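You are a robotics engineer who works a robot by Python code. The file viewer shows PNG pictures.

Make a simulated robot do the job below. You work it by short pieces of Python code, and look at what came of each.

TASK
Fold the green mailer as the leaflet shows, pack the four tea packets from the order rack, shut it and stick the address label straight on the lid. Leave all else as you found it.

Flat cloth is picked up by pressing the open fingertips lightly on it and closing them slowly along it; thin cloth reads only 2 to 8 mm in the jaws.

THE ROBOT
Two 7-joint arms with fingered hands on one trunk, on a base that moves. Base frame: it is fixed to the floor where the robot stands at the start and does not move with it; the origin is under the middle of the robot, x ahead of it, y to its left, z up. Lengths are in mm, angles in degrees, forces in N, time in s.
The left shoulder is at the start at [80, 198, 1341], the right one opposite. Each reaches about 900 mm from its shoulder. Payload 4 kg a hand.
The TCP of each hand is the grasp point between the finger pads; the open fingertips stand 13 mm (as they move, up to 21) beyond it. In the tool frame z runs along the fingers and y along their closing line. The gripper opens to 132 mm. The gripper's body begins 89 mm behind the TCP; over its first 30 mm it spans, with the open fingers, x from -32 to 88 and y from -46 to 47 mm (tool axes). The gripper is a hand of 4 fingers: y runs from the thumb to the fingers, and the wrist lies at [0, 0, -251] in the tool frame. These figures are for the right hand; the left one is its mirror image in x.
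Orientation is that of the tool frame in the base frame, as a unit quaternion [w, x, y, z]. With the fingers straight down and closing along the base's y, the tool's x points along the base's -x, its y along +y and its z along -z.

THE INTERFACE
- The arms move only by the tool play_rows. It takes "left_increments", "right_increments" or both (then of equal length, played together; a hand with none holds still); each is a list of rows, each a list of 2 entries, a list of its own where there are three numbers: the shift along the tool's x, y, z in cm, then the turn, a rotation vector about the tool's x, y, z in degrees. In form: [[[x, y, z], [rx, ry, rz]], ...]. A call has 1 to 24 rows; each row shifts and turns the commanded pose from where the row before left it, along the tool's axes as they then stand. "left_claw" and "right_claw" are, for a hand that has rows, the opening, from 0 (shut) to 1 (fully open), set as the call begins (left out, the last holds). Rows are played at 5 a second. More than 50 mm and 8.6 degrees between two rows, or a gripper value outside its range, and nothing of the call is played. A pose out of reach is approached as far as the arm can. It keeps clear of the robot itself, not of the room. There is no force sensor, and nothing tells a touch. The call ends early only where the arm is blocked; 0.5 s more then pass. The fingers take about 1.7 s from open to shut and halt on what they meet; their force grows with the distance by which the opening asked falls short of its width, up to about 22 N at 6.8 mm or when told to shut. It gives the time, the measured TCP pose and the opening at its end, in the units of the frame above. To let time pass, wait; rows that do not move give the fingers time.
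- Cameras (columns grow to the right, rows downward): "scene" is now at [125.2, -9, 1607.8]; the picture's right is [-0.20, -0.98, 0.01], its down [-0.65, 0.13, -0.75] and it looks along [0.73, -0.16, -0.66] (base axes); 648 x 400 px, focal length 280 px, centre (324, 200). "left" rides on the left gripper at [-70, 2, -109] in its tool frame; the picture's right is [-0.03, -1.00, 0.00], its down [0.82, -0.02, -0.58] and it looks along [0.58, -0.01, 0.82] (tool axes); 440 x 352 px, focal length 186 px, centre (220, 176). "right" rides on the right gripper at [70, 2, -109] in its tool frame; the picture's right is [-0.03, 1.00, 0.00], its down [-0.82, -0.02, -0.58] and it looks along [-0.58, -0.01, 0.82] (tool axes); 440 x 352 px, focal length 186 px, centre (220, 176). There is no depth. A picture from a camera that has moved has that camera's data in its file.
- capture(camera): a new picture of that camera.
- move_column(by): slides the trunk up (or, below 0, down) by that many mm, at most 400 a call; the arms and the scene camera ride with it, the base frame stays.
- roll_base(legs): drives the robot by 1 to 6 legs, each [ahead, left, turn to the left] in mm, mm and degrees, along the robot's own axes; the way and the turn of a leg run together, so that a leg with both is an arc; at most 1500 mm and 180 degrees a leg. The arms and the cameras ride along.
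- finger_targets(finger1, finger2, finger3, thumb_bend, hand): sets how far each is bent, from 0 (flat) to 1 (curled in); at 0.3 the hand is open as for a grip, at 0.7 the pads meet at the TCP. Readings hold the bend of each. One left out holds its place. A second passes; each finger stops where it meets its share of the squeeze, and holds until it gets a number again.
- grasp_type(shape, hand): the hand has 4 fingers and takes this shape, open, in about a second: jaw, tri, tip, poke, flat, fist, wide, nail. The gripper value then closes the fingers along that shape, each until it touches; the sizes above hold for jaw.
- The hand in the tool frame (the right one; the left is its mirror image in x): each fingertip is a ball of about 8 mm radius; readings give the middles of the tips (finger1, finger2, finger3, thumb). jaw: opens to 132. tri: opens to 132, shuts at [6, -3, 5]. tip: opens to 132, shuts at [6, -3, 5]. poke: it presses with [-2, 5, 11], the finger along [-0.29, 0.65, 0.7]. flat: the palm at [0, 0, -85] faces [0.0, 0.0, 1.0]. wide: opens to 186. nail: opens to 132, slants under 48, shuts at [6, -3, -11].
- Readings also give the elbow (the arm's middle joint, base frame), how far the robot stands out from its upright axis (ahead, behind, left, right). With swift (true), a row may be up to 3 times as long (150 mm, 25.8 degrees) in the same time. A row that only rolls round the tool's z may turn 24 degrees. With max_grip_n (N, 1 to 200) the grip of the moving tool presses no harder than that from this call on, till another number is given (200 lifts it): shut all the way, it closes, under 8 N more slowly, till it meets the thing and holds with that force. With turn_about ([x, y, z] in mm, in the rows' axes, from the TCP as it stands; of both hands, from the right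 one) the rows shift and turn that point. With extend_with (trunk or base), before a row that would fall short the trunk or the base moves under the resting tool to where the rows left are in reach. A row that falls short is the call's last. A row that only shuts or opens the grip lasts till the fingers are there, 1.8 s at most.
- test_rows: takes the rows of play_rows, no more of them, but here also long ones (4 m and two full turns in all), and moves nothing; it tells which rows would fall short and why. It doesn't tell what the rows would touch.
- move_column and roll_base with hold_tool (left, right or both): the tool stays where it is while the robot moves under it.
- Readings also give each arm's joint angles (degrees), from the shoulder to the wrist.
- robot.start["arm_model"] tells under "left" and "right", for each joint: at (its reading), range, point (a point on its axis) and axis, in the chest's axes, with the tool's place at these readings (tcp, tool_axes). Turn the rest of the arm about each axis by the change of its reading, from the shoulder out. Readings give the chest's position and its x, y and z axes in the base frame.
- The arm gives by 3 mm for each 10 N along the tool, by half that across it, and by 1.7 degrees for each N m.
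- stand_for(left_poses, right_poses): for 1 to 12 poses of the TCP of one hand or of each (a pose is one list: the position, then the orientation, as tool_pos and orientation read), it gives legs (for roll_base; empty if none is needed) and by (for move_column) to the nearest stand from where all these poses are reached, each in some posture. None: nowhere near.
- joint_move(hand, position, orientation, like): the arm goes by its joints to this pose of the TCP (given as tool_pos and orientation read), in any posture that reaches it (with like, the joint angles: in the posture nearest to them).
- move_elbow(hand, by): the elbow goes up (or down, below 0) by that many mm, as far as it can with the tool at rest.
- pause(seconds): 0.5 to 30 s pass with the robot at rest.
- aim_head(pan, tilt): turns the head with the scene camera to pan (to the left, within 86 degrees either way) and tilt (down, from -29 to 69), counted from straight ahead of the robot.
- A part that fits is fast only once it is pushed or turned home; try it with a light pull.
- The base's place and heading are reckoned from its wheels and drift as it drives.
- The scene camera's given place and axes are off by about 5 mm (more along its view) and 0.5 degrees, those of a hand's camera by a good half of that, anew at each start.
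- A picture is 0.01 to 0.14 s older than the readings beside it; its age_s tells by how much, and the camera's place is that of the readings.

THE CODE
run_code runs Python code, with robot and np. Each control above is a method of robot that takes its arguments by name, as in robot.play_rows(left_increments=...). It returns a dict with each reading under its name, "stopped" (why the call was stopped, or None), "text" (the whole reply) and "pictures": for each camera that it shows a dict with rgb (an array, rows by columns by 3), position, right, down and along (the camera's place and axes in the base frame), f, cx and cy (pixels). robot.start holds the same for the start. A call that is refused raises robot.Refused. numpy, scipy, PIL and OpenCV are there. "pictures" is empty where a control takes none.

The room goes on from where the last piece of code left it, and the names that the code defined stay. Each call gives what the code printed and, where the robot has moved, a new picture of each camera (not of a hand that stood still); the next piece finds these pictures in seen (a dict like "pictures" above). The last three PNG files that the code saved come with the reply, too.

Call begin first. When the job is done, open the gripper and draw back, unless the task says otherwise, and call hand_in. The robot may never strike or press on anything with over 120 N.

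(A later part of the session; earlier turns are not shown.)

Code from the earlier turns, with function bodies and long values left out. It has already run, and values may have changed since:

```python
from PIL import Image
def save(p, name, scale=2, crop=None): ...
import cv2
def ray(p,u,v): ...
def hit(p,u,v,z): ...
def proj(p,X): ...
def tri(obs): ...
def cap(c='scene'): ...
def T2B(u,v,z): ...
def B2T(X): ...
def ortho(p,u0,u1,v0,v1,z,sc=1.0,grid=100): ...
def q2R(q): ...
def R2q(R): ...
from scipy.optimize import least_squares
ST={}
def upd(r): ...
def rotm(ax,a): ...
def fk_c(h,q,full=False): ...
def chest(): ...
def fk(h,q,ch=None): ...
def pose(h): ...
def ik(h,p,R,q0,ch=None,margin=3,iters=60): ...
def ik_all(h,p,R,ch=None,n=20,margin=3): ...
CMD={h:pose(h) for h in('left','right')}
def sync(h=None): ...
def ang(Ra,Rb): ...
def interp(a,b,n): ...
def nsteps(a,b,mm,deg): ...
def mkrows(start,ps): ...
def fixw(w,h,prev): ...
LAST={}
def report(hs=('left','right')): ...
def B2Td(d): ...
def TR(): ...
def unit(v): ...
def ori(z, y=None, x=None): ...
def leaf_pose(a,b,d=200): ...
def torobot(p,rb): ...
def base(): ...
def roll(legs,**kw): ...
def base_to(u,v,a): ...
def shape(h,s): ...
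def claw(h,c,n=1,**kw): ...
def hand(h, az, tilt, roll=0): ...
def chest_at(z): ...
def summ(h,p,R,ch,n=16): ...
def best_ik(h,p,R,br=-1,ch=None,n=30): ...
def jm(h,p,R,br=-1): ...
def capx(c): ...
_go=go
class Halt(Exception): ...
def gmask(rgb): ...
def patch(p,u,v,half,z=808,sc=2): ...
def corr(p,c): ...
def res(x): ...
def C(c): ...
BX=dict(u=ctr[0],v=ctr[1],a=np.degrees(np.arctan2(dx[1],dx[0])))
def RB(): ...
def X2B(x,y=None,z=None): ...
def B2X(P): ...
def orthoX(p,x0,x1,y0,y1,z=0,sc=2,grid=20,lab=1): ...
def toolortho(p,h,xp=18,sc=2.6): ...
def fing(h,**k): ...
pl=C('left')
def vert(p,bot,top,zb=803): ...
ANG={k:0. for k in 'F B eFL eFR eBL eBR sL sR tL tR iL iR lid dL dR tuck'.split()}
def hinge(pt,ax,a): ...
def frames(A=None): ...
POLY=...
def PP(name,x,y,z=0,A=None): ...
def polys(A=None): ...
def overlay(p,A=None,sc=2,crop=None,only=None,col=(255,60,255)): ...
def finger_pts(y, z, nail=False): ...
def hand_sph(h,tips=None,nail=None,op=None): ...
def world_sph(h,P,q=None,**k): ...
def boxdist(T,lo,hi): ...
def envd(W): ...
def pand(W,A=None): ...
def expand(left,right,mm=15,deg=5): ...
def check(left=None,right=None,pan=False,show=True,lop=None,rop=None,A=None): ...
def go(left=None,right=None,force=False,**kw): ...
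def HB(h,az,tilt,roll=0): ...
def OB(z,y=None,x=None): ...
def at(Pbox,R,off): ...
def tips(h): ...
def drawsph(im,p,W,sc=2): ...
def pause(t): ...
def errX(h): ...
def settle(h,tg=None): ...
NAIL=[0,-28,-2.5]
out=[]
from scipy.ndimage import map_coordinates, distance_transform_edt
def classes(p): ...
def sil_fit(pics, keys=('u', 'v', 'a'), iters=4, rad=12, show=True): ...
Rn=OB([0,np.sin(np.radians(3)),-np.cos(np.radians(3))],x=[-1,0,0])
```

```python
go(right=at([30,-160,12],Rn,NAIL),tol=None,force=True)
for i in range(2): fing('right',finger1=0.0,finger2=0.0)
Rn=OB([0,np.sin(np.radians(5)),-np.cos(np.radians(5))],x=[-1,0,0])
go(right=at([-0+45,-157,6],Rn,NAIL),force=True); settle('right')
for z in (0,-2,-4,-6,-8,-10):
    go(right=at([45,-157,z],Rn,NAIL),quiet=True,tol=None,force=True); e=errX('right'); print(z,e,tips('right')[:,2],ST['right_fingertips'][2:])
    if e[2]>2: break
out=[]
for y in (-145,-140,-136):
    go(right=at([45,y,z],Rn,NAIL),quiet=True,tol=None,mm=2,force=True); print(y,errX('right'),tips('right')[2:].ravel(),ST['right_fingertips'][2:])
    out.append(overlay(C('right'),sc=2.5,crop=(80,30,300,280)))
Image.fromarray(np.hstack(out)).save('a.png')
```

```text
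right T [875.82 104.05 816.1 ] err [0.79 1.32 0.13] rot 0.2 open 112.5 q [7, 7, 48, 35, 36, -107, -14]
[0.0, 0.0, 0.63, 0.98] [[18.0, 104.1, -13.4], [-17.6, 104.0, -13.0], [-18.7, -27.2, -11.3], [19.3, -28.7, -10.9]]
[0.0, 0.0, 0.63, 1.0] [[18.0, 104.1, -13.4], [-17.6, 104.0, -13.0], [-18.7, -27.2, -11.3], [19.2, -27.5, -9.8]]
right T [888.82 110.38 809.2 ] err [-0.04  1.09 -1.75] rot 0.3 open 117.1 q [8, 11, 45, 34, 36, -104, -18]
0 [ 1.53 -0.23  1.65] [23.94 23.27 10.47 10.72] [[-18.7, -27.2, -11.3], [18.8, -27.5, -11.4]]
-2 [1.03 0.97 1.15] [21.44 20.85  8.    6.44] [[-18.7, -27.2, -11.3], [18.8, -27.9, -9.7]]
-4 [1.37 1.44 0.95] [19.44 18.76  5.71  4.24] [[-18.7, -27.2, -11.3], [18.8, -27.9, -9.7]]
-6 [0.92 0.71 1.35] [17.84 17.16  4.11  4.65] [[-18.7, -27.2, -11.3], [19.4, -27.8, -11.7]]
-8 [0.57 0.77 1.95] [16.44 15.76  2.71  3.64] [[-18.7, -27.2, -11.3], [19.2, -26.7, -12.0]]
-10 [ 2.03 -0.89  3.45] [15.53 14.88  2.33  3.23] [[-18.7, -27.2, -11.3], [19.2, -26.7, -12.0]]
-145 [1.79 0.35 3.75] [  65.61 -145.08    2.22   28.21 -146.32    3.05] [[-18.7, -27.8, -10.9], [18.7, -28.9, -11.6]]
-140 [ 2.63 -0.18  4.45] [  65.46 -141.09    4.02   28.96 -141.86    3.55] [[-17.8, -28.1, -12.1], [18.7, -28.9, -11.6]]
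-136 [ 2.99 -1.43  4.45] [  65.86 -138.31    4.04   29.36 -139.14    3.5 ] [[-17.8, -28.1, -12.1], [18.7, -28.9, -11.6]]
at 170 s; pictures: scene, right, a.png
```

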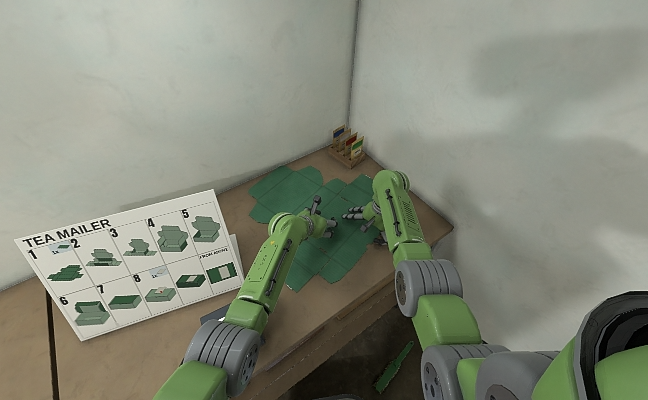

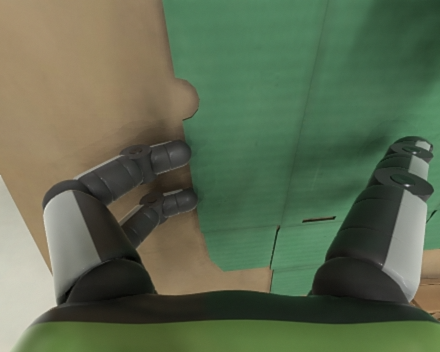

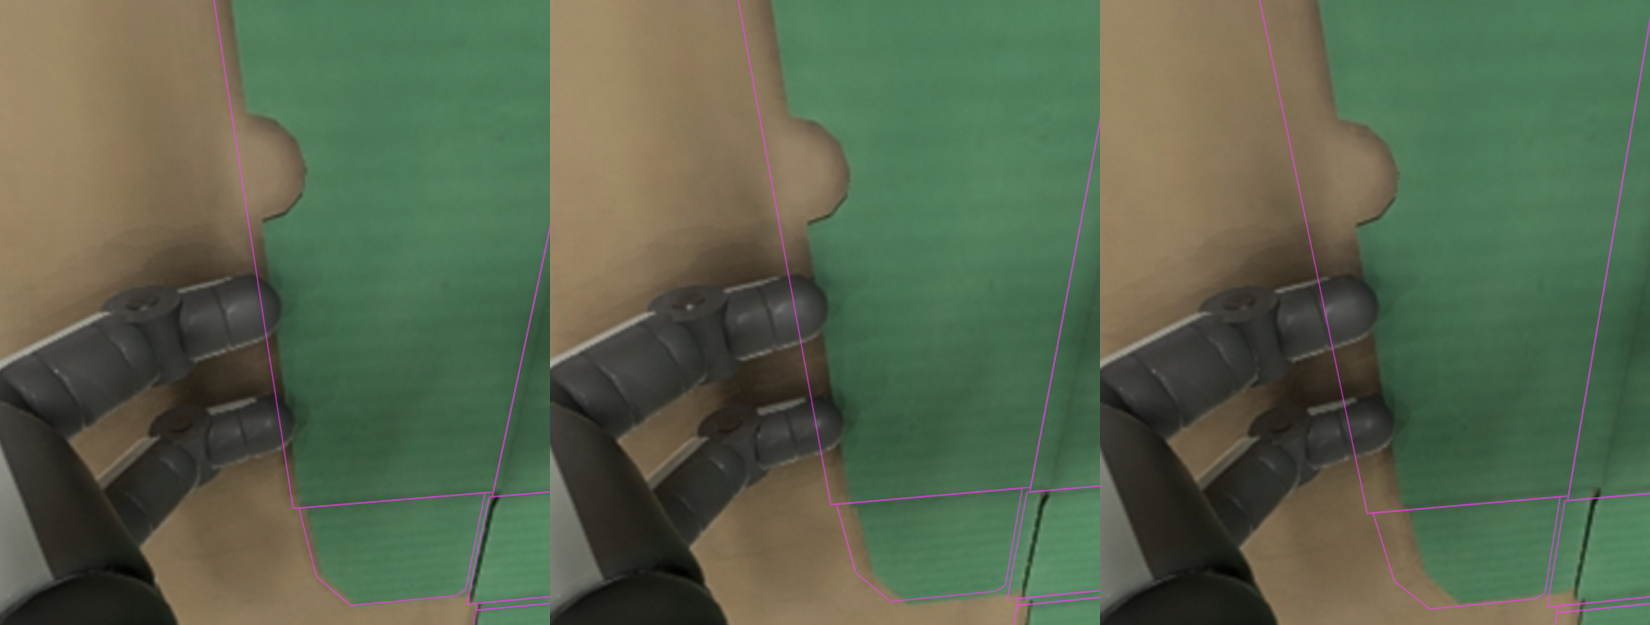

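```python
out=[]
for y,z in ((-135,-5),(-133,0),(-131,6)):
    go(right=at([45,y,z],Rn,NAIL),quiet=True,tol=None,mm=1.5,force=True); print(y,errX('right'),tips('right')[2:].ravel(),ST['right_fingertips'][2:])
    out.append(overlay(C('right'),sc=2.5,crop=(80,30,300,280)))
Image.fromarray(np.hstack(out)).save('a.png')
sil_fit([C('scene'),C('right'),C('left')])
```

```text
-135 [ 0.36 -0.28  0.85] [  62.75 -136.29    4.08   26.15 -136.78    4.27] [[-17.3, -28.3, -10.9], [19.3, -28.7, -11.0]]
-133 [ 0.43  0.9  -0.45] [  63.83 -130.87    8.32   26.93 -132.89    7.68] [[-18.3, -26.0, -11.3], [18.6, -28.0, -10.7]]
-131 [2.08 0.67 0.15] [  65.47 -129.1    14.92   28.57 -131.12   14.28] [[-18.3, -26.0, -11.3], [18.6, -28.0, -10.7]]
fit {'u': 809.9, 'v': 232.4, 'a': 15.6} n 202 med 0.42
at 173 s; pictures: scene, right, a.png
```

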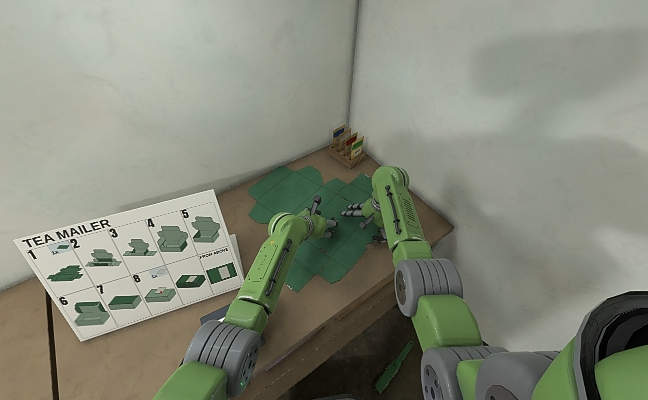

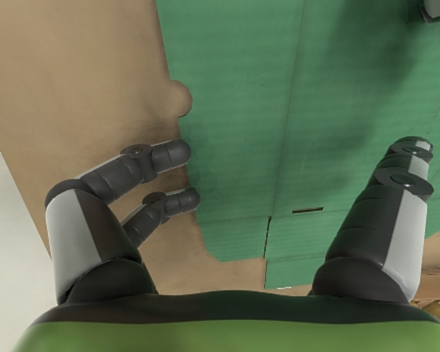

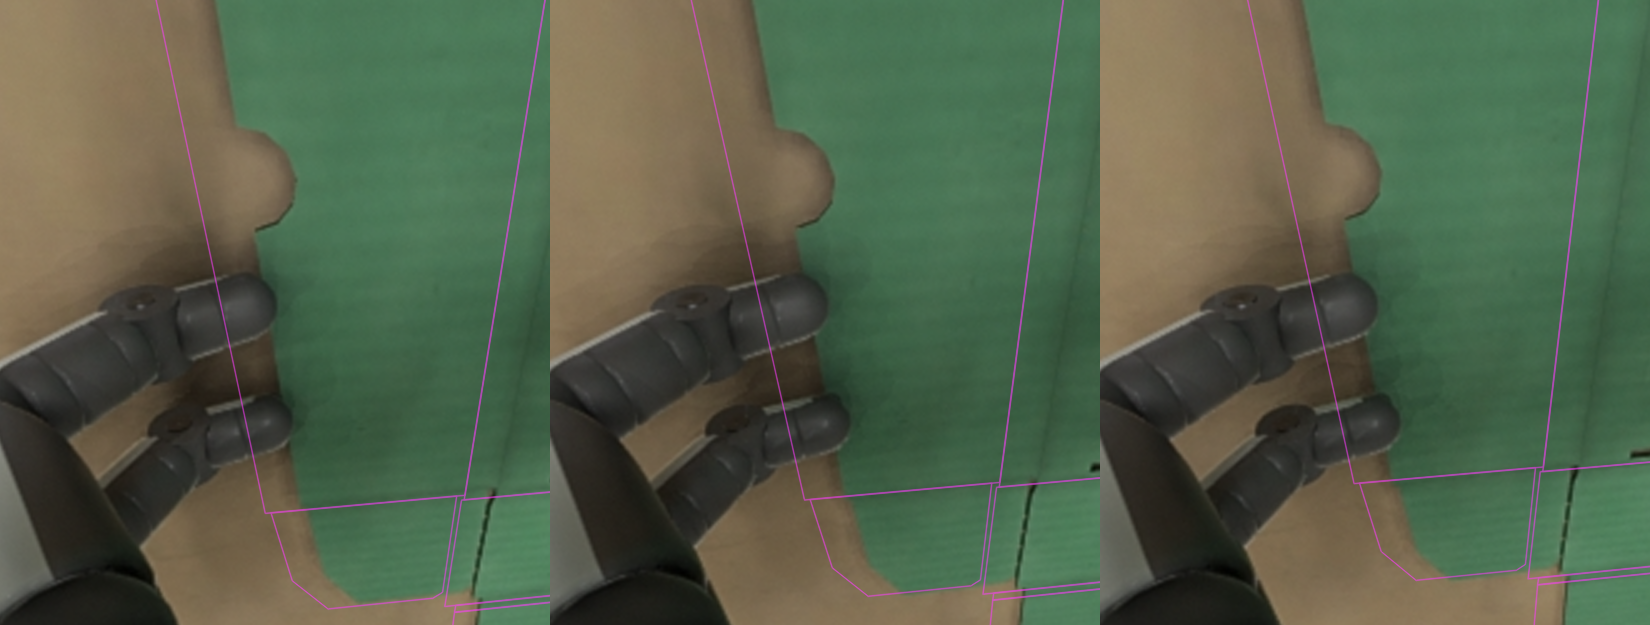

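```python
go(right=[at([45,-135,60],Rn,NAIL),at([130,-140,120],Rn,NAIL)],force=True,tol=None)
def lift(h,dz,**k): 
    go(**{h:CMD[h][0]+[0,0,dz]},tol=None,force=True,**k)
lift('left',25); sync()
pr=C('right'); print('table edge',[B2T(hit(pr,*px,801)) for px in []])
Image.fromarray(ortho(C('scene'),450,1150,-80,620,801,1.3)).save('a.png')
LOW=[18,0,5]
Rh=HB('left',5,42)
go(left=at([-20,10,22],Rh,LOW),lc=0.7); settle('left')
go(left=at([-20,10,5.5],Rh,LOW),mm=8,tol=None); print(errX('left'),tips('left')[1:3])
def drag(hs,u,v,a,mm=12,deg=3):
    M0=(X2B(0,0,0),RB()); old=dict(BX); n=max(1,int(abs(a-BX['a'])/8)+1); W={h:[] for h in hs}
    for i in range(1,n+1):
        f=i/n; BX.update(u=old['u']+(u-old['u'])*f,v=old['v']+(v-old['v'])*f,a=old['a']+(a-old['a'])*f); D=RB()@M0[1].T
        for h in hs: W[h].append((X2B(0,0,0)+D@(CMD[h][0]-M0[0]),D@CMD[h][1]))
    BX.update(old); go(**W,mm=mm,deg=deg,tol=None); BX.update(u=u,v=v,a=a)
drag(['left'],785,160,6)
pcs=[C('scene'),C('right'),C('left')]; sil_fit(pcs,rad=25,iters=5)
Image.fromarray(overlay(pcs[0],sc=3,crop=(180,130,450,360))).save('b.png')
```

```text
right T [966.49 159.62 926.3 ] err [ 0.52 -0.08  1.35] rot 0.4 open 117.6 q [12, 37, 38, 20, 41, -112, -17]
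left T [771.63 246.15 852.4 ] err [ 0.36 -0.11  3.14] rot 0.3 open 39.4 q [-22, 5, 41, 43, 30, -54, 82]
table edge []
left T [797.51 238.39 844.9 ] err [ 0.13 -1.77  2.14] rot 0.3 open 86.2 q [-24, 13, 37, 36, 30, -55, 80]
left T [798.34 244.12 828.7 ] err [0.96 3.97 2.44] rot 0.4 open 90.0 q [-24, 16, 33, 34, 31, -51, 76]
[1.99 3.56 2.44] [[-22.86  66.57   8.42]
 [-12.64 -40.85   7.84]]
left T [775.38 173.08 828.1 ] err [1.47 3.31 1.84] rot 0.6 open 91.6 q [-25, 1, 42, 45, 38, -59, 71]
fit {'u': 809.8, 'v': 159.7, 'a': 16.4} n 160 med 0.80
at 181 s; pictures: scene, right, left, a.png, b.png
```

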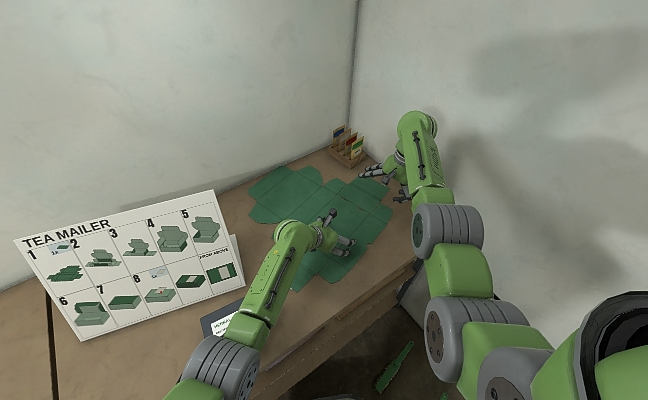

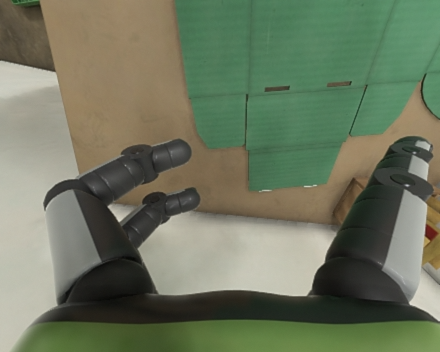

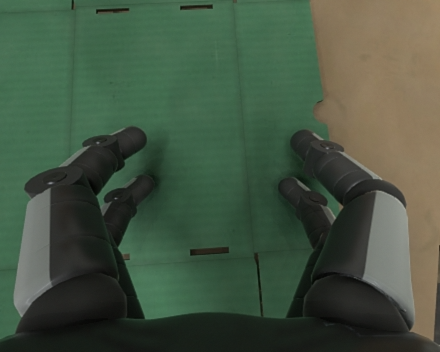

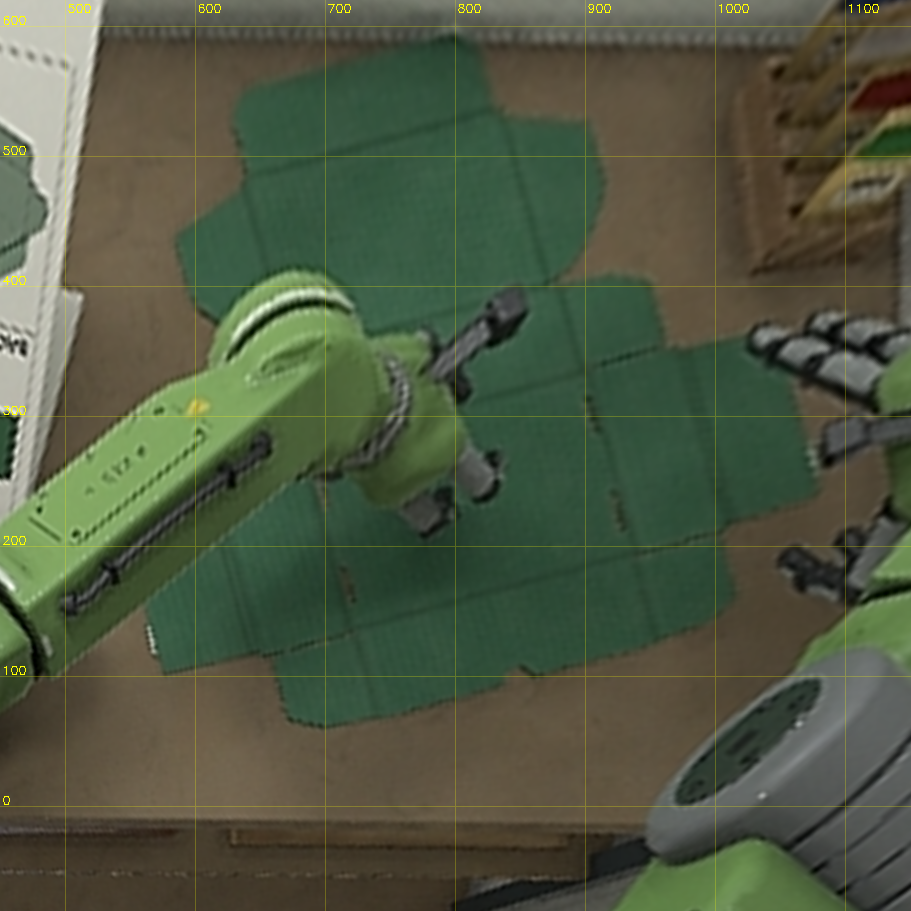

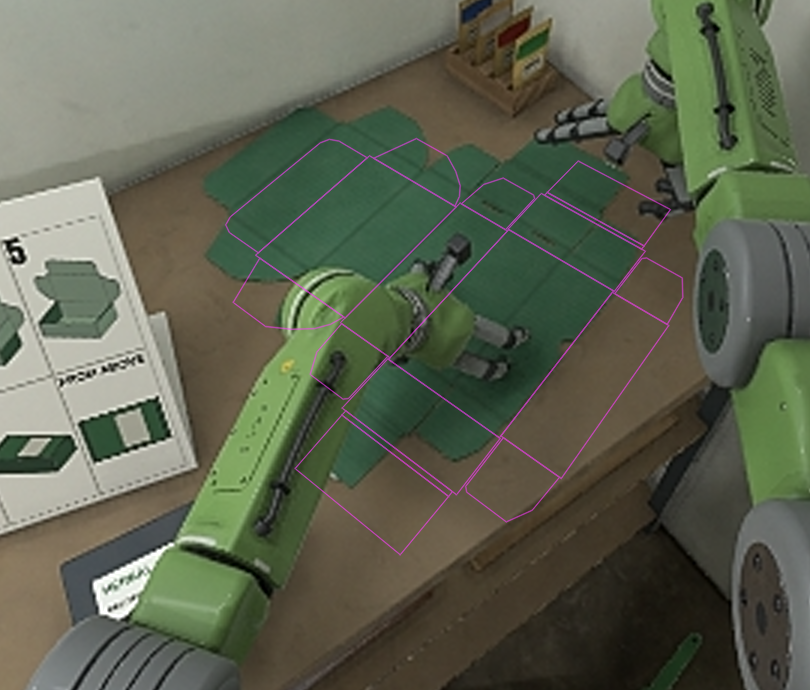

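```python
BX.update(u=809.9,v=232.4,a=15.6); sil_fit([C('scene'),C('right'),C('left')])
lift('left',15); 
Rh=HB('left',5,35)
go(left=at([-20,0,18],Rh,LOW),force=True); settle('left')
for z in (10,8,6,4,2,0):
    go(left=at([-20,0,z],Rh,LOW),quiet=True,tol=None,force=True); print(z,errX('left'),tips('left')[1:3].ravel(),ST['left_fingertips'][1:3])
b0=dict(BX)
drag(['left'],805,212,14,mm=6)
print(tips('left')[1:3].ravel())
sil_fit([C('scene'),C('right'),C('left')],rad=25,iters=5)
```

```text
fit {'u': 808.4, 'v': 233.0, 'a': 15.4} n 260 med 0.23
left T [773.18 172.68 839.8 ] err [-0.73  2.91 -1.46] rot 0.1 open 93.4 q [-25, -1, 44, 46, 38, -62, 72]
left T [799.87 236.9  835.8 ] err [-0.34  5.02 -1.62] rot 0.4 open 93.0 q [-25, 20, 35, 30, 29, -60, 84]
10 [ 1.14 -2.    0.48] [-22.8   51.54   9.25 -14.4  -55.83  10.39] [[18.3, 53.6, 6.5], [18.0, -54.1, 5.0]]
8 [ 0.46 -0.54  0.08] [-24.08  53.57   8.06 -15.02 -54.45   8.22] [[17.9, 54.3, 5.0], [18.0, -54.1, 5.0]]
6 [ 0.03 -0.28  1.98] [-24.53  53.84   8.   -15.19 -54.16   7.89] [[17.9, 54.3, 5.0], [18.0, -54.1, 5.0]]
4 [-0.06 -0.32  4.08] [-24.19  52.44   7.92 -15.48 -54.11   7.77] [[18.0, 52.8, 5.5], [18.0, -54.1, 5.0]]
2 [-0.06 -0.32  6.18] [-24.83  52.93   8.36 -15.55 -54.17   8.12] [[18.2, 53.4, 4.7], [18.0, -54.1, 5.0]]
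0 [ 0.77 -1.6   9.48] [-23.97  51.63   9.56 -15.02 -54.9    9.48] [[18.2, 53.4, 4.7], [18.2, -53.5, 4.9]]
left T [797.11 213.51 828.2 ] err [0.29 2.48 8.78] rot 0.4 open 93.0 q [-27, 16, 37, 32, 28, -60, 84]
[-24.46  59.81   8.07 -13.87 -50.99   8.48]
fit {'u': 808.5, 'v': 232.5, 'a': 15.3} n 265 med 0.23
at 189 s; pictures: scene, left
```

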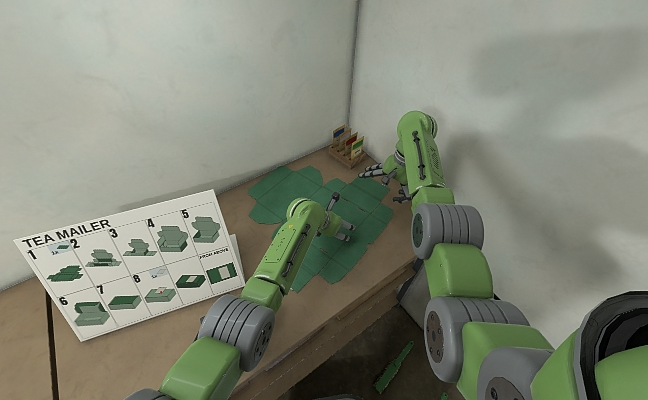

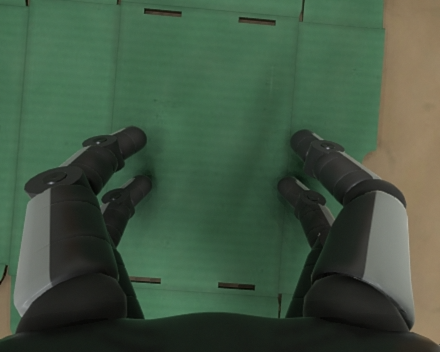

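```python
lift('left',50); sync()
go(left=(T2B(600,110,930),hand('left',25,50)))
lift('right',30)
shape('right','wide'); claw('right',0.9); print(ST['right_fingertips'])
Rw=HB('right',90,0)
go(right=[(X2B(30,-30,110),HB('right',135,0)),(X2B(0,0,40),Rw)])
tz=np.mean([t[2] for t in ST['right_fingertips']]); WO=[0,0,tz]
go(right=at([0,0,16],Rw,WO),force=True); settle('right')
for z in (10,8,6,4,2):
    go(right=at([0,0,z],Rw,WO),quiet=True,tol=None,force=True); print(z,errX('right'),tips('right')[:,2],ST['right_opening'])
drag(['right'],805,212,14,mm=6,) if False else None
```

```text
left T [799.23 210.34 868.4 ] err [ 2.4  -0.69 -1.02] rot 0.2 open 93.2 q [-27, 12, 45, 34, 29, -68, 89]
left T [597.31 109.55 929.2 ] err [-2.69 -0.45 -0.8 ] rot 0.1 open 93.2 q [-20, -55, 64, 92, 34, -62, 84]
right T [968.45 159.83 956.8 ] err [2.14 0.98 1.7 ] rot 0.2 open 117.6 q [12, 37, 42, 19, 43, -116, -15]
[[17.6, 90.9, -6.0], [-18.2, 91.1, -5.7], [-18.1, -90.0, -6.5], [18.7, -90.7, -5.5]]
right T [809.94 235.94 846.4 ] err [1.47 3.42 1.4 ] rot 0.6 open 165.6 q [-7, 44, 27, 11, 30, -98, 84]
right T [810.6  234.56 817.3 ] err [2.13 2.04 2.07] rot 0.6 open 165.6 q [-7, 50, 16, 9, 27, -91, 81]
10 [ 0.38  1.83 -1.23] [9.53 8.99 8.17 8.41] 165.6
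8 [-0.81  1.58 -2.23] [6.53 5.99 5.17 5.41] 165.6
6 [-0.47 -0.65 -1.52] [5.44 4.69 3.87 4.11] 165.7
4 [1.28 0.36 0.27] [5.1  5.02 5.3  6.09] 168.0
2 [-0.82 -0.04  1.07] [5.   3.82 4.19 4.37] 169.3
at 204 s; pictures: scene, right, left
```

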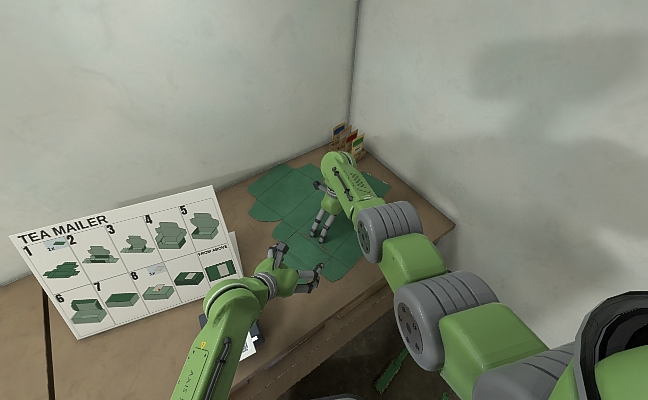

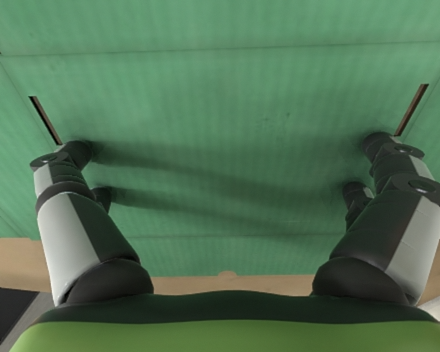

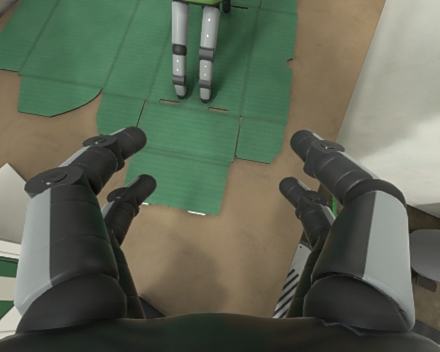

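```python
go(right=at([0,0,0],Rw,WO),quiet=True,tol=None,force=True)
drag(['right'],802,208,13,mm=6)
print(tips('right'))
sil_fit([C('scene'),C('left')],rad=30,iters=5)
```

```text
right T [802.35 210.18 802.9 ] err [0.35 2.18 3.67] rot 0.8 open 169.2 q [-6, 33, 26, 24, 31, -100, 86]
[[ 93.01  20.15   5.45]
 [ 92.25 -15.84   4.23]
 [-90.35 -16.85   3.24]
 [-90.09  19.54   4.37]]
fit {'u': 806.6, 'v': 226.3, 'a': 15.4} n 229 med 0.26
at 207 s; pictures: scene, right
```

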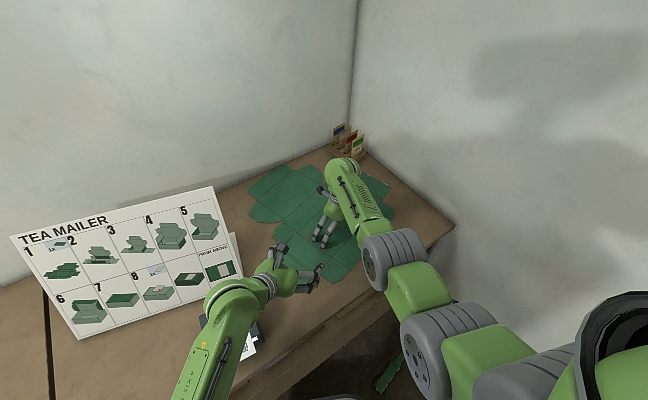

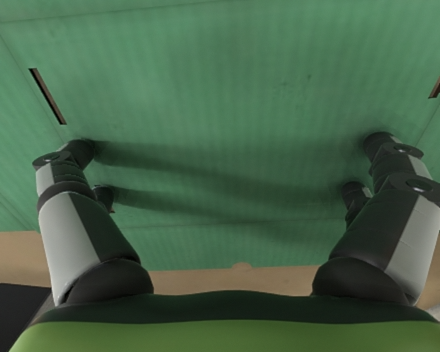

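```python
lift('right',60); sync(); shape('right','jaw')
go(right=(T2B(920,170,960),hand('right',100,35)))
shape('left','wide'); claw('left',0.79); print(ST['left_opening'],ST['left_fingertips'])
sil_fit([C('scene'),C('left'),C('right')])
Rv=HB('left',0,0); tz=np.mean([t[2] for t in ST['left_fingertips']]); WO=[0,0,tz]
check(left=[at([-222,0,70],Rv,WO),at([-222,0,20],Rv,WO)])
go(left=[at([-222,0,70],Rv,WO),at([-222,0,20],Rv,WO)]); settle('left')
pl=C('left'); sil_fit([pl]); print(tips('left'))
Image.fromarray(overlay(pl,sc=2)).save('a.png')
```

```text
right T [801.85 204.32 856.9 ] err [-0.15 -3.68 -2.33] rot 0.6 open 167.0 q [-6, 26, 40, 26, 37, -111, 92]
right T [918.29 176.55 960.2 ] err [-1.71  6.55  0.2 ] rot 0.2 open 132.0 q [17, 5, 57, 46, 60, -103, 71]
[]
Traceback (most recent call last):
  File "code37", line 3, in <module>
    go(right=(T2B(920,170,960),hand('right',100,35)))
    ~~^^^^^^^^^^^^^^^^^^^^^^^^^^^^^^^^^^^^^^^^^^^^^^^
  File "code25", line 109, in go
    go0(left,right,**kw)
    ~~~^^^^^^^^^^^^^^^^^
  File "code18", line 11, in go
    raise Halt('off by more than tol: '+h)
Halt: off by more than tol: right
at 211 s; pictures: scene, right
```

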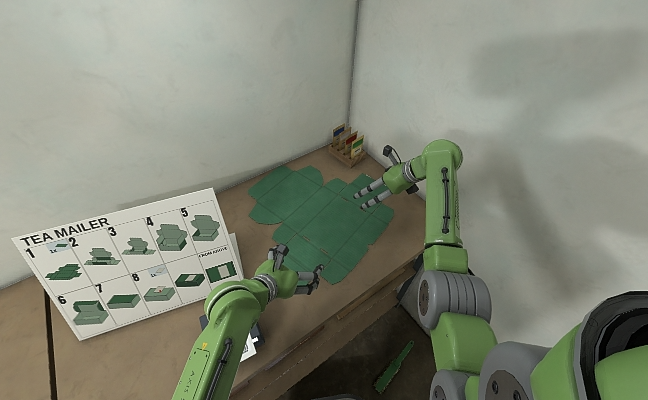

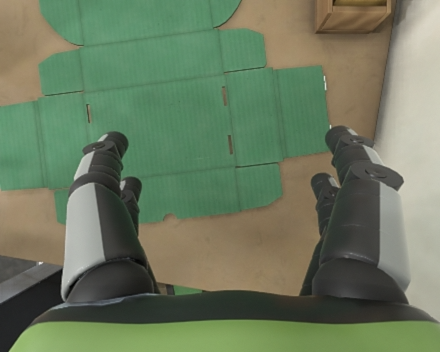

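```python
for i in range(4):
    pause(0.5); print(errX('right'),errX('left'),ST['chest position'],ST['robot x, y, heading'])
sync()
for tg in [T2B(900,120,940),T2B(930,200,980),T2B(920,170,960)]:
    go(right=tg,tol=None,quiet=True); e=errX('right'); pause(1); print(e,errX('right'),errX('left'),ST['chest position'])
```

```text
[-0.    6.73  0.3 ] [-0.13  0.06 -0.8 ] [308.1, -168.3, 1327.3] [305.0, -180.5, 26.1]
[0.06 6.86 0.3 ] [-0.07  0.19 -0.8 ] [308.1, -168.3, 1327.3] [305.0, -180.5, 26.1]
[0.06 6.86 0.3 ] [-0.07  0.19 -0.8 ] [308.1, -168.3, 1327.3] [305.0, -180.5, 26.1]
[0.06 6.86 0.3 ] [-0.07  0.19 -0.8 ] [308.1, -168.3, 1327.3] [305.0, -180.5, 26.1]
[-1.48 -2.86  0.8 ] [ 0.41 -3.3   0.6 ] [0. 0. 0.] [307.6, -168.7, 1333.3]
[-0.97 -3.05  2.3 ] [-1.03 -3.18  2.3 ] [-0.09 -0.04  0.  ] [308.9, -168.5, 1333.3]
[-1.89 -3.02  0.7 ] [-1.75 -2.54  0.4 ] [0.09 0.04 0.  ] [307.7, -169.7, 1333.3]
at 219 s; pictures: scene, right
```

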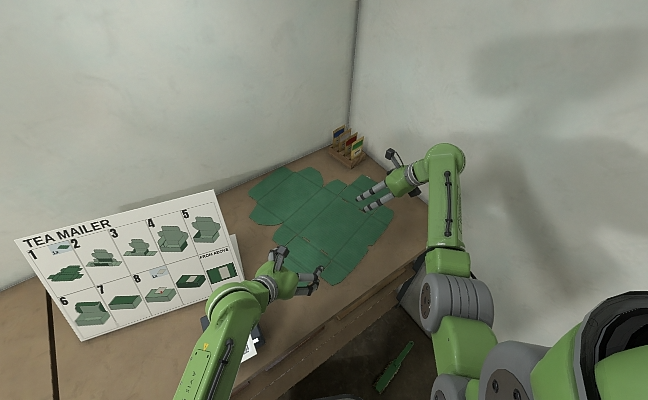

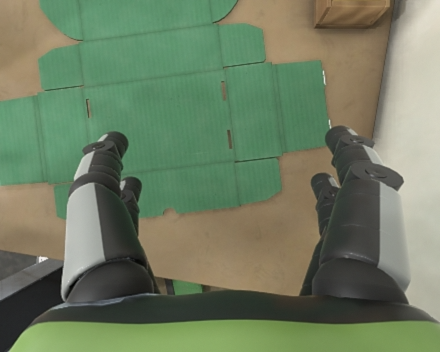

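```python
def go0(left=None,right=None,tol=10,**kw):
    ok=_go(left,right,**kw)
    if not ok: raise Halt('stopped')
    for h,w in(('left',left),('right',right)):
        if w is not None and tol is not None and np.linalg.norm(pose(h)[0]-CMD[h][0])>tol:
            if kw.get('quiet'): report([h])
            raise Halt('off by more than tol: '+h)
def settle(h,tg=None,n=3,lim=1.0):
    tg=tg or CMD[h]
    for i in range(n):
        if np.linalg.norm(pose(h)[0]-tg[0])<lim and ang(pose(h)[1],tg[1])<0.6: break
        sync(h); _go(**{h:tg},quiet=True)
shape('left','wide'); claw('left',0.79); print(ST['left_opening'],ST['left_fingertips'])
sil_fit([C('scene'),C('left'),C('right')])
Rv=HB('left',0,0); tz=np.mean([t[2] for t in ST['left_fingertips']]); WO=[0,0,tz]
check(left=[at([-222,0,70],Rv,WO),at([-222,0,20],Rv,WO)])
go(left=[at([-222,0,70],Rv,WO),at([-222,0,20],Rv,WO)]); settle('left')
pl=C('left'); sil_fit([pl]); print(tips('left'))
Image.fromarray(overlay(pl,sc=2)).save('a.png')
```

```text
142.0 [[-17.6, 80.2, 2.0], [18.0, 79.0, 1.6], [18.3, -79.0, 2.0], [-18.4, -79.9, 1.2]]
fit {'u': 807.3, 'v': 226.2, 'a': 15.3} n 396 med 0.26
check {'l.table': 14} ik {'left': 0.2} {'left': [-20, -5, 67, 27, 35, -108, 98]}
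left T [593.13 166.82 830.6 ] err [-0.05 -0.7   3.9 ] rot 0.3 open 146.5 q [-22, -7, 70, 29, 36, -110, 100]
fit {'u': 810.8, 'v': 224.9, 'a': 15.3} n 48 med 0.70
[[-206.82   82.22   20.25]
 [-243.12   81.99   20.96]
 [-242.58  -80.11   20.75]
 [-205.58  -79.78   20.63]]
at 225 s; pictures: scene, left, a.png
```

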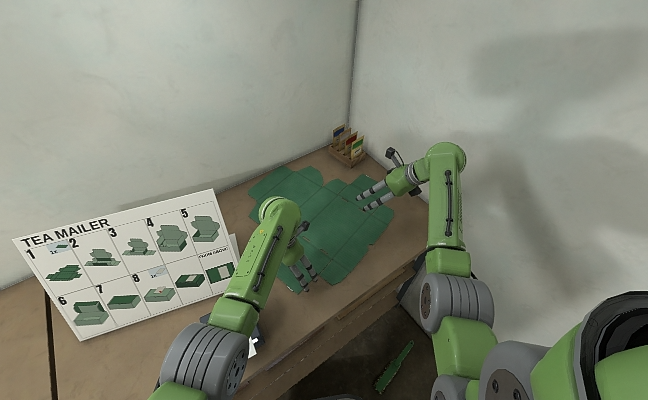

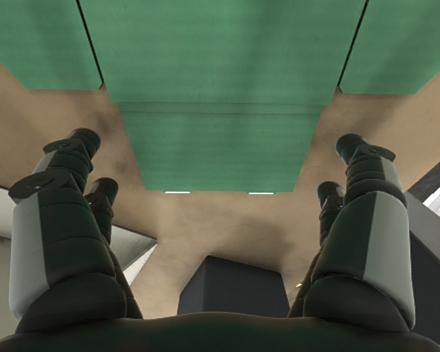

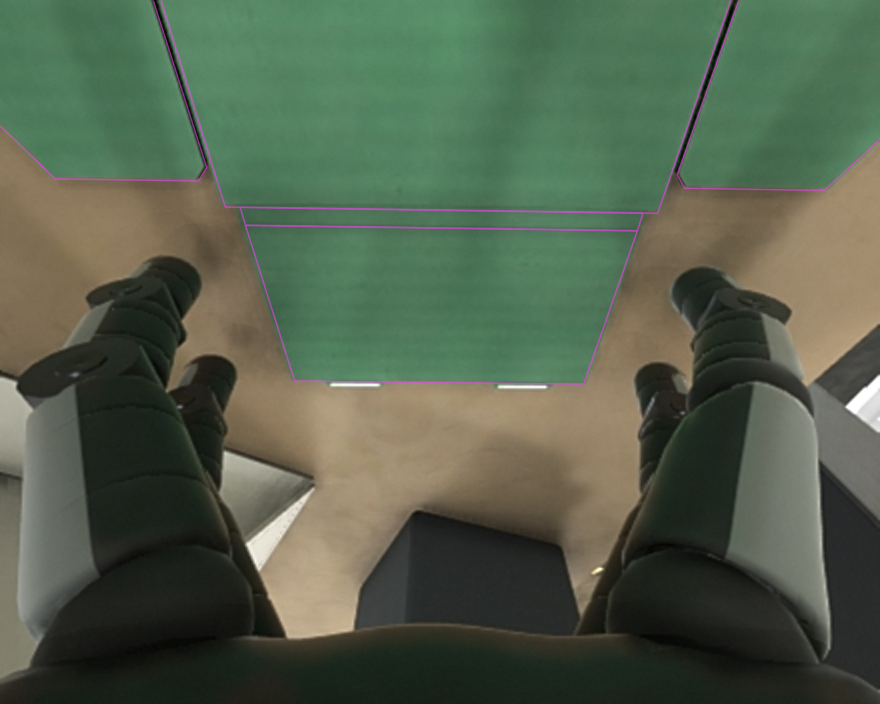

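```python
go(left=at([-224,0,5],Rv,WO),tol=None,force=True,mm=6); print(errX('left'),tips('left'))
claw('left',0.69); print(errX('left'),tips('left'),ST['left_opening'])
drag(['left'],800,190,11,mm=6); print(tips('left'))
sil_fit([C('scene'),C('left'),C('right')],rad=20,iters=5)
```

```text
left T [595.31 167.07 811.1 ] err [ 0.62  1.1  -0.6 ] rot 0.1 open 146.5 q [-22, -5, 65, 28, 33, -106, 98]
[ 0.89  0.9  -0.6 ] [[-205.08   81.62    4.35]
 [-241.38   81.39    5.06]
 [-240.84  -80.71    4.85]
 [-203.84  -80.38    4.73]]
[ 1.7  -1.15  2.  ] [[-204.17   70.98    3.03]
 [-240.56   69.85    1.95]
 [-240.24  -72.75    2.47]
 [-203.44  -73.62    3.85]] 131.1
left T [581.8  148.38 814.7 ] err [1.69 1.12 3.  ] rot 0.7 open 126.8 q [-23, -13, 70, 32, 33, -107, 95]
[[-203.22   73.26    5.77]
 [-240.22   72.4     5.73]
 [-240.3   -71.79    4.13]
 [-203.2   -71.33    3.67]]
fit {'u': 798.8, 'v': 210.4, 'a': 13.4} n 323 med 0.30
at 228 s; pictures: scene, left
```

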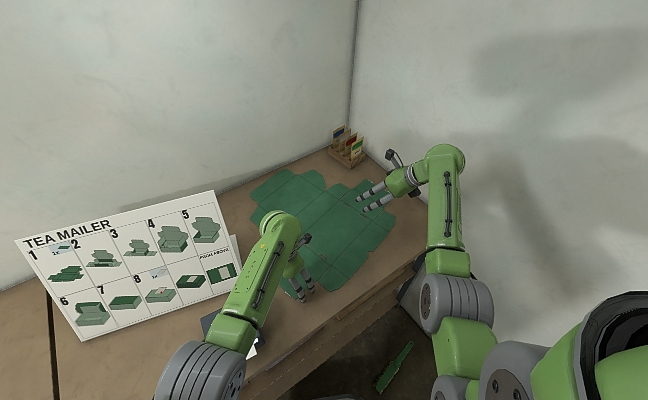

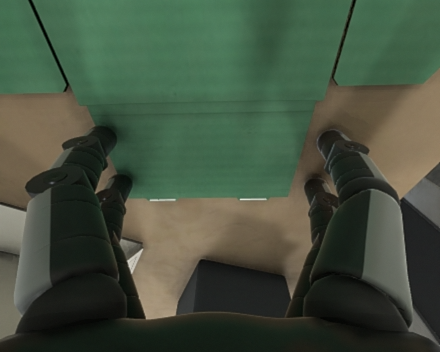

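```python
print(tips('left'))
lift('left',15); claw('left',0.82); print(ST['left_fingertips'])
sil_fit([C('scene'),C('left'),C('right')])
Rv=HB('left',0,0); t=np.array(ST['left_fingertips']); LO=[0,t[:2,1].mean(),t[:2,2].mean()]
print(Rv[:,1]@RB())
RO=[-18,0,5]; Rr=HB('right',55,45)
claw('right',0.0)
check(left=at([-224,80,18],Rv,LO),right=[at([215,82,60],Rr,RO),at([215,82,18],Rr,RO)],pan=True)
go(left=at([-224,80,18],Rv,LO),right=[at([215,82,60],Rr,RO),at([215,82,18],Rr,RO)]); settle('left'); settle('right')
print(tips('left'),tips('right'))
Image.fromarray(np.hstack([overlay(C('left'),sc=1.8),overlay(C('right'),sc=1.8)])).save('a.png')
```

```text
[[-203.6    61.41    5.77]
 [-240.6    62.08    5.73]
 [-246.61  -81.99    4.13]
 [-209.53  -83.05    3.67]]
left T [579.92 146.73 825.4 ] err [-0.2  -0.53 -1.3 ] rot 0.3 open 128.1 q [-23, -14, 73, 32, 34, -109, 96]
[[-17.9, 84.5, -1.2], [17.8, 84.5, -1.2], [18.0, -84.1, -1.6], [-18.9, -83.9, -1.2]]
fit {'u': 798.6, 'v': 210.5, 'a': 13.2} n 335 med 0.28
[0. 1. 0.]
check {'l.table': 12, 'r.table': 11, 'r.rack': 32} ik {'left': 0.2, 'right': 28.6} {'left': [-21, -10, 70, 30, 35, -108, 96], 'right': [5, 53, -7, 29, 20, -35, 83]}
left T [583.15 152.76 821.7 ] err [ 1.63 -2.14 -0.1 ] rot 0.3 open 151.8 q [-22, -13, 74, 29, 35, -109, 98]
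right T [990.06 339.68 885.4 ] err [-2.43 -8.41 46.14] rot 1.7 open 0.2 q [7, 48, 13, 19, 28, -43, 78]
Traceback (most recent call last):
  File "code41", line 10, in <module>
    go(left=at([-224,80,18],Rv,LO),right=[at([215,82,60],Rr,RO),at([215,82,18],Rr,RO)]); settle('left'); settle('right')
    ~~^^^^^^^^^^^^^^^^^^^^^^^^^^^^^^^^^^^^^^^^^^^^^^^^^^^^^^^^^^^^^^^^^^^^^^^^^^^^^^^^^
  File "code25", line 109, in go
    go0(left,right,**kw)
    ~~~^^^^^^^^^^^^^^^^^
  File "code39", line 8, in go0
    raise Halt('off by more than tol: '+h)
Halt: off by more than tol: right
at 237 s; pictures: scene, right, left
```

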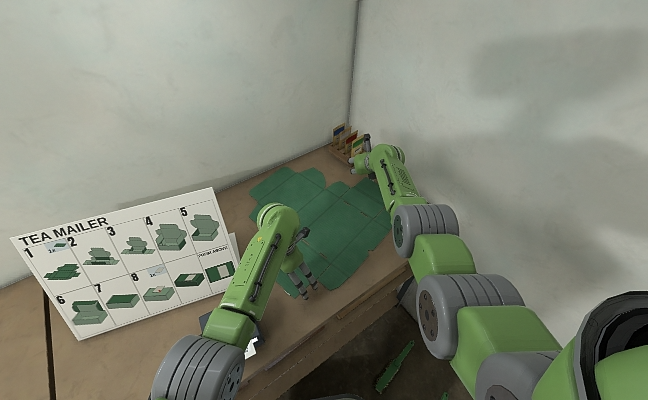

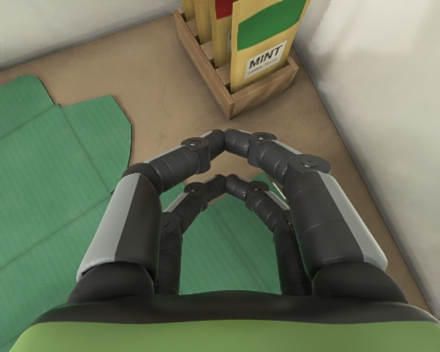

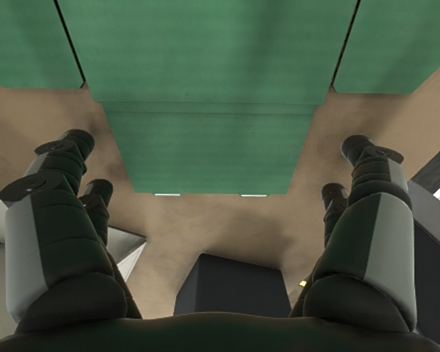

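```python
print([l for l in LAST['r']['text'].split('\n') if not l.startswith(('left_','right_','chest','trunk','robot','stands','head','time'))])
sync('right')
_check=check
def check(left=None,right=None,pan=False,show=True,lop=None,rop=None,A=None):
    path=expand(left,right); q={h:ST[h+'_joint angles'] for h in path}; mn={}; worst={h:0 for h in path}
    mov=[h for h,w in(('left',left),('right',right)) if w is not None]
    for i in range(len(path['left'])):
        W={}
        for h in path:
            q[h],e=ik(h,*path[h][i],q[h],margin=0); worst[h]=max(worst[h],e); W[h]=world_sph(h,path[h][i],q[h],op=lop if h=='left' else rop)
            if h in mov:
                for k,v in envd(W[h]).items(): mn[h[0]+'.'+k]=min(mn.get(h[0]+'.'+k,1e9),v)
                if pan:
                    for k,v in pand(W[h],A).items(): mn[h[0]+'.'+k]=min(mn.get(h[0]+'.'+k,1e9),v[0])
        d=(np.linalg.norm(W['left'][:,None,:3]-W['right'][None,:,:3],axis=2)-W['left'][:,None,3]-W['right'][None,:,3]).min(); mn['hands']=min(mn.get('hands',1e9),d)
    if show: print('check',{k:round(float(v)) for k,v in mn.items() if v<(12 if k[2:] in POLY else 35)},'ik',{h:round(float(worst[h]),1) for h in mov},{h:np.round(q[h]).astype(int).tolist() for h in mov})
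    for h in mov:
        if worst[h]>4: mn[h[0]+'.reach']=-worst[h]
    return mn
def column(z,hold='both'):
    r=upd(robot.move_column(by=float(z-ST['chest position'][2]),hold_tool=hold)); print('column',r['stopped'],ST['chest position']); report(); 
go(right=T2B(960,300,880),force=True); 
column(1220); sync()
Rr=HB('right',50,50)
go(right=[at([205,82,50],Rr,RO),at([205,82,18],Rr,RO)]); settle('left',at([-224,80,18],Rv,LO)); settle('right')
print(tips('left'),tips('right'))
Image.fromarray(np.hstack([overlay(C('left'),sc=1.8),overlay(C('right'),sc=1.8)])).save('a.png')
```

```text
['right hand out of reach, approached as far as the arm can: row 7 (row 7: the arm is stretched; short by 10.0 mm and 1.0 degrees)', "left joints allow a turn about the tool's z of: [280.0, -80.0]", "right joints allow a turn about the tool's z of: [100.0, -240.0]"]
right T [958.49 299.4  878.9 ] err [-1.51 -0.6  -1.1 ] rot 0.6 open 0.2 q [6, 26, 27, 34, 26, -50, 84]
column None [309.2, -169.3, 1293.6]
left T [582.5  154.14 822.2 ] err [ 0.97 -0.76  0.4 ] rot 0.3 open 151.8 q [-22, -13, 74, 36, 40, -119, 102]
right T [959.21 298.93 881.  ] err [-0.79 -1.07  1.  ] rot 0.7 open 0.2 q [6, 24, 29, 43, 28, -61, 90]
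right T [982.25 344.46 839.3 ] err [-0.58  0.28 -0.7 ] rot 0.4 open 0.2 q [4, 43, 9, 27, 16, -34, 89]
[[-206.88   79.2    18.49]
 [-242.58   79.22   18.57]
 [-242.87  -89.38   18.71]
 [-205.97  -89.2    18.23]] [[222.75  97.93  44.56]
 [208.2   78.88  17.66]
 [201.15  85.57  17.82]
 [214.89 102.54  45.32]]
at 246 s; pictures: scene, right, a.png
```

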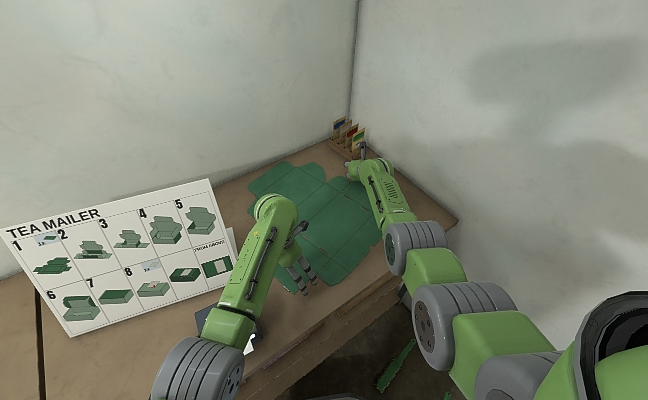

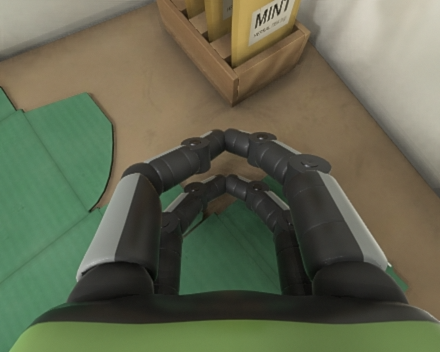

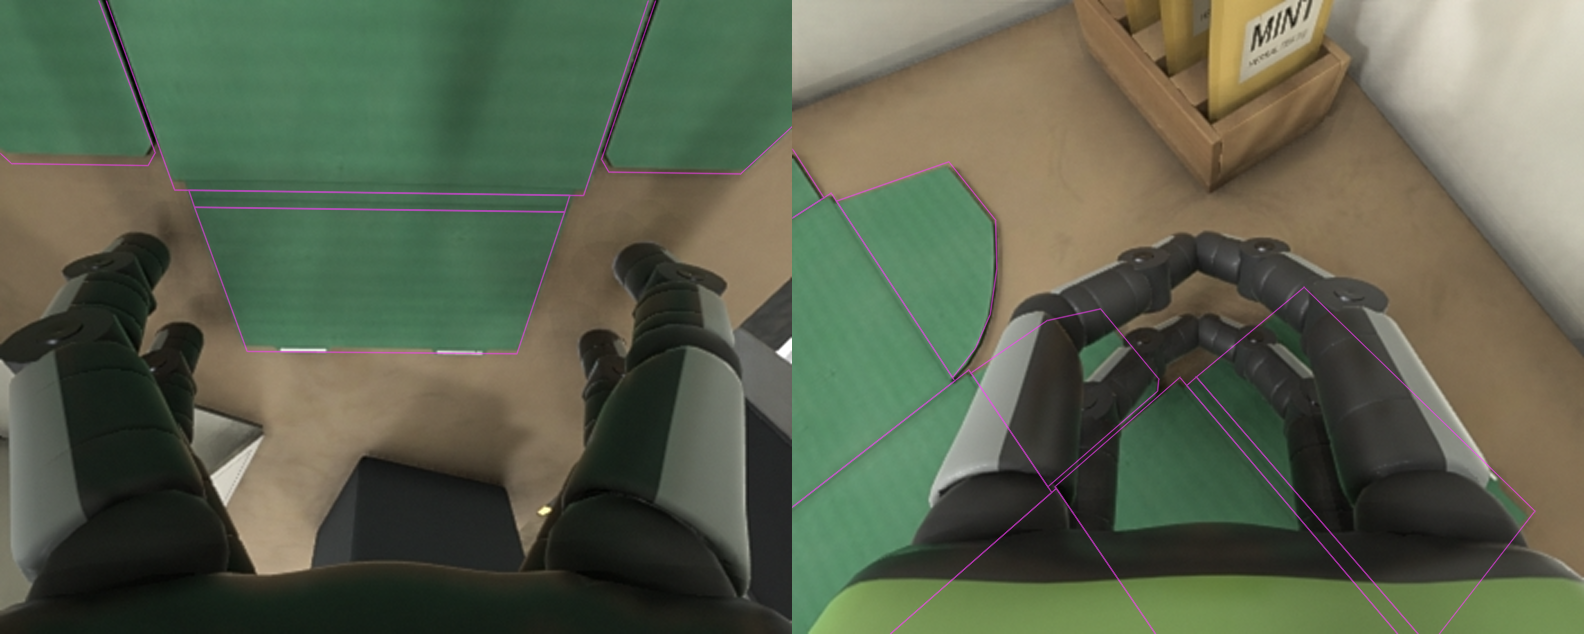

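```python
go(left=at([-224,80,2],Rv,LO),right=at([203,82,0],Rr,RO),tol=None,force=True,mm=6); print(errX('left'),errX('right'),tips('left')[:2],tips('right')[1:3])
go(left=at([-224,74,2],Rv,LO),right=at([203,76,0],Rr,RO),tol=None,force=True,mm=4)
drag(['left','right'],795,150,7,mm=8)
sil_fit([C('scene'),C('left'),C('right')],rad=25,iters=5);print(tips('left')[:2],tips('right')[1:3])
```

```text
left T [583.44 155.22 805.7 ] err [ 1.91  0.31 -0.1 ] rot 0.4 open 152.0 q [-22, -12, 71, 36, 38, -116, 101]
right T [982.64 346.12 826.9 ] err [1.75 2.4  4.9 ] rot 0.3 open 0.2 q [4, 50, 2, 22, 16, -28, 87]
[ 1.94 -0.13 -0.1 ] [2.25 1.94 4.9 ] [[-203.95   79.82    2.08]
 [-239.65   79.91    2.25]] [[208.49  80.7    5.11]
 [202.24  86.63   5.33]]
left T [581.8  148.38 806.6 ] err [-1.09 -0.68  0.8 ] rot 0.4 open 152.3 q [-23, -12, 67, 40, 38, -116, 102]
right T [982.07 340.7  826.7 ] err [-0.2   2.82  4.7 ] rot 0.4 open 0.2 q [4, 48, 9, 14, 17, -24, 83]
left T [574.12 111.2  806.7 ] err [ 0.17 -1.08  0.9 ] rot 0.4 open 152.6 q [-26, -21, 72, 45, 39, -118, 100]
right T [990.48 258.38 826.2 ] err [-0.96  1.72  4.2 ] rot 0.7 open 0.2 q [8, 15, 36, 33, 13, -38, 96]
fit {'u': 798.4, 'v': 149.3, 'a': 7.8} n 196 med 0.56
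[[-207.68   74.94    2.59]
 [-243.44   77.28    3.4 ]] [[203.37  72.93   4.34]
 [196.35  79.81   3.6 ]]
at 251 s; pictures: scene, right, left
```

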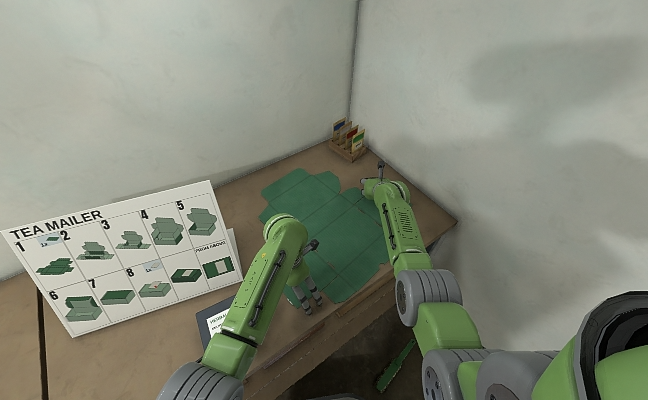

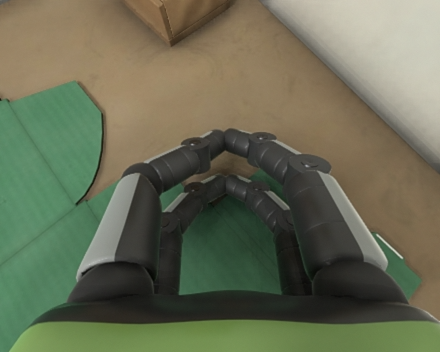

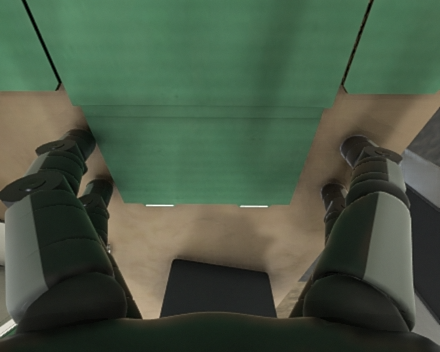

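```python
drag(['left','right'],790,86,-0.8,mm=8)
go(left=CMD['left'][0]+[0,0,60],right=CMD['right'][0]+[0,0,80],tol=None,force=True)
claw('right',1)
pcs=[C('scene'),C('left'),C('right')]
sil_fit(pcs,rad=25,iters=5)
Image.fromarray(overlay(pcs[0],sc=3,crop=(200,130,470,360))).save('a.png')
```

```text
left T [562.23  81.99 805.3 ] err [-0.34 -1.11 -0.5 ] rot 0.1 open 154.4 q [-28, -28, 74, 50, 40, -119, 94]
right T [997.37 167.07 827.2 ] err [0.38 3.84 5.2 ] rot 0.3 open 0.2 q [11, -6, 48, 46, 9, -44, 106]
left T [563.51  82.44 864.8 ] err [ 0.94 -0.66 -1.  ] rot 0.2 open 151.2 q [-28, -31, 85, 49, 46, -129, 100]
right T [997.56 163.47 903.  ] err [0.57 0.24 1.  ] rot 0.3 open 0.2 q [12, -11, 59, 52, 13, -58, 109]
fit {'u': 788.6, 'v': 86.4, 'a': -0.9} n 234 med 0.33
at 257 s; pictures: scene, right, left, a.png
```

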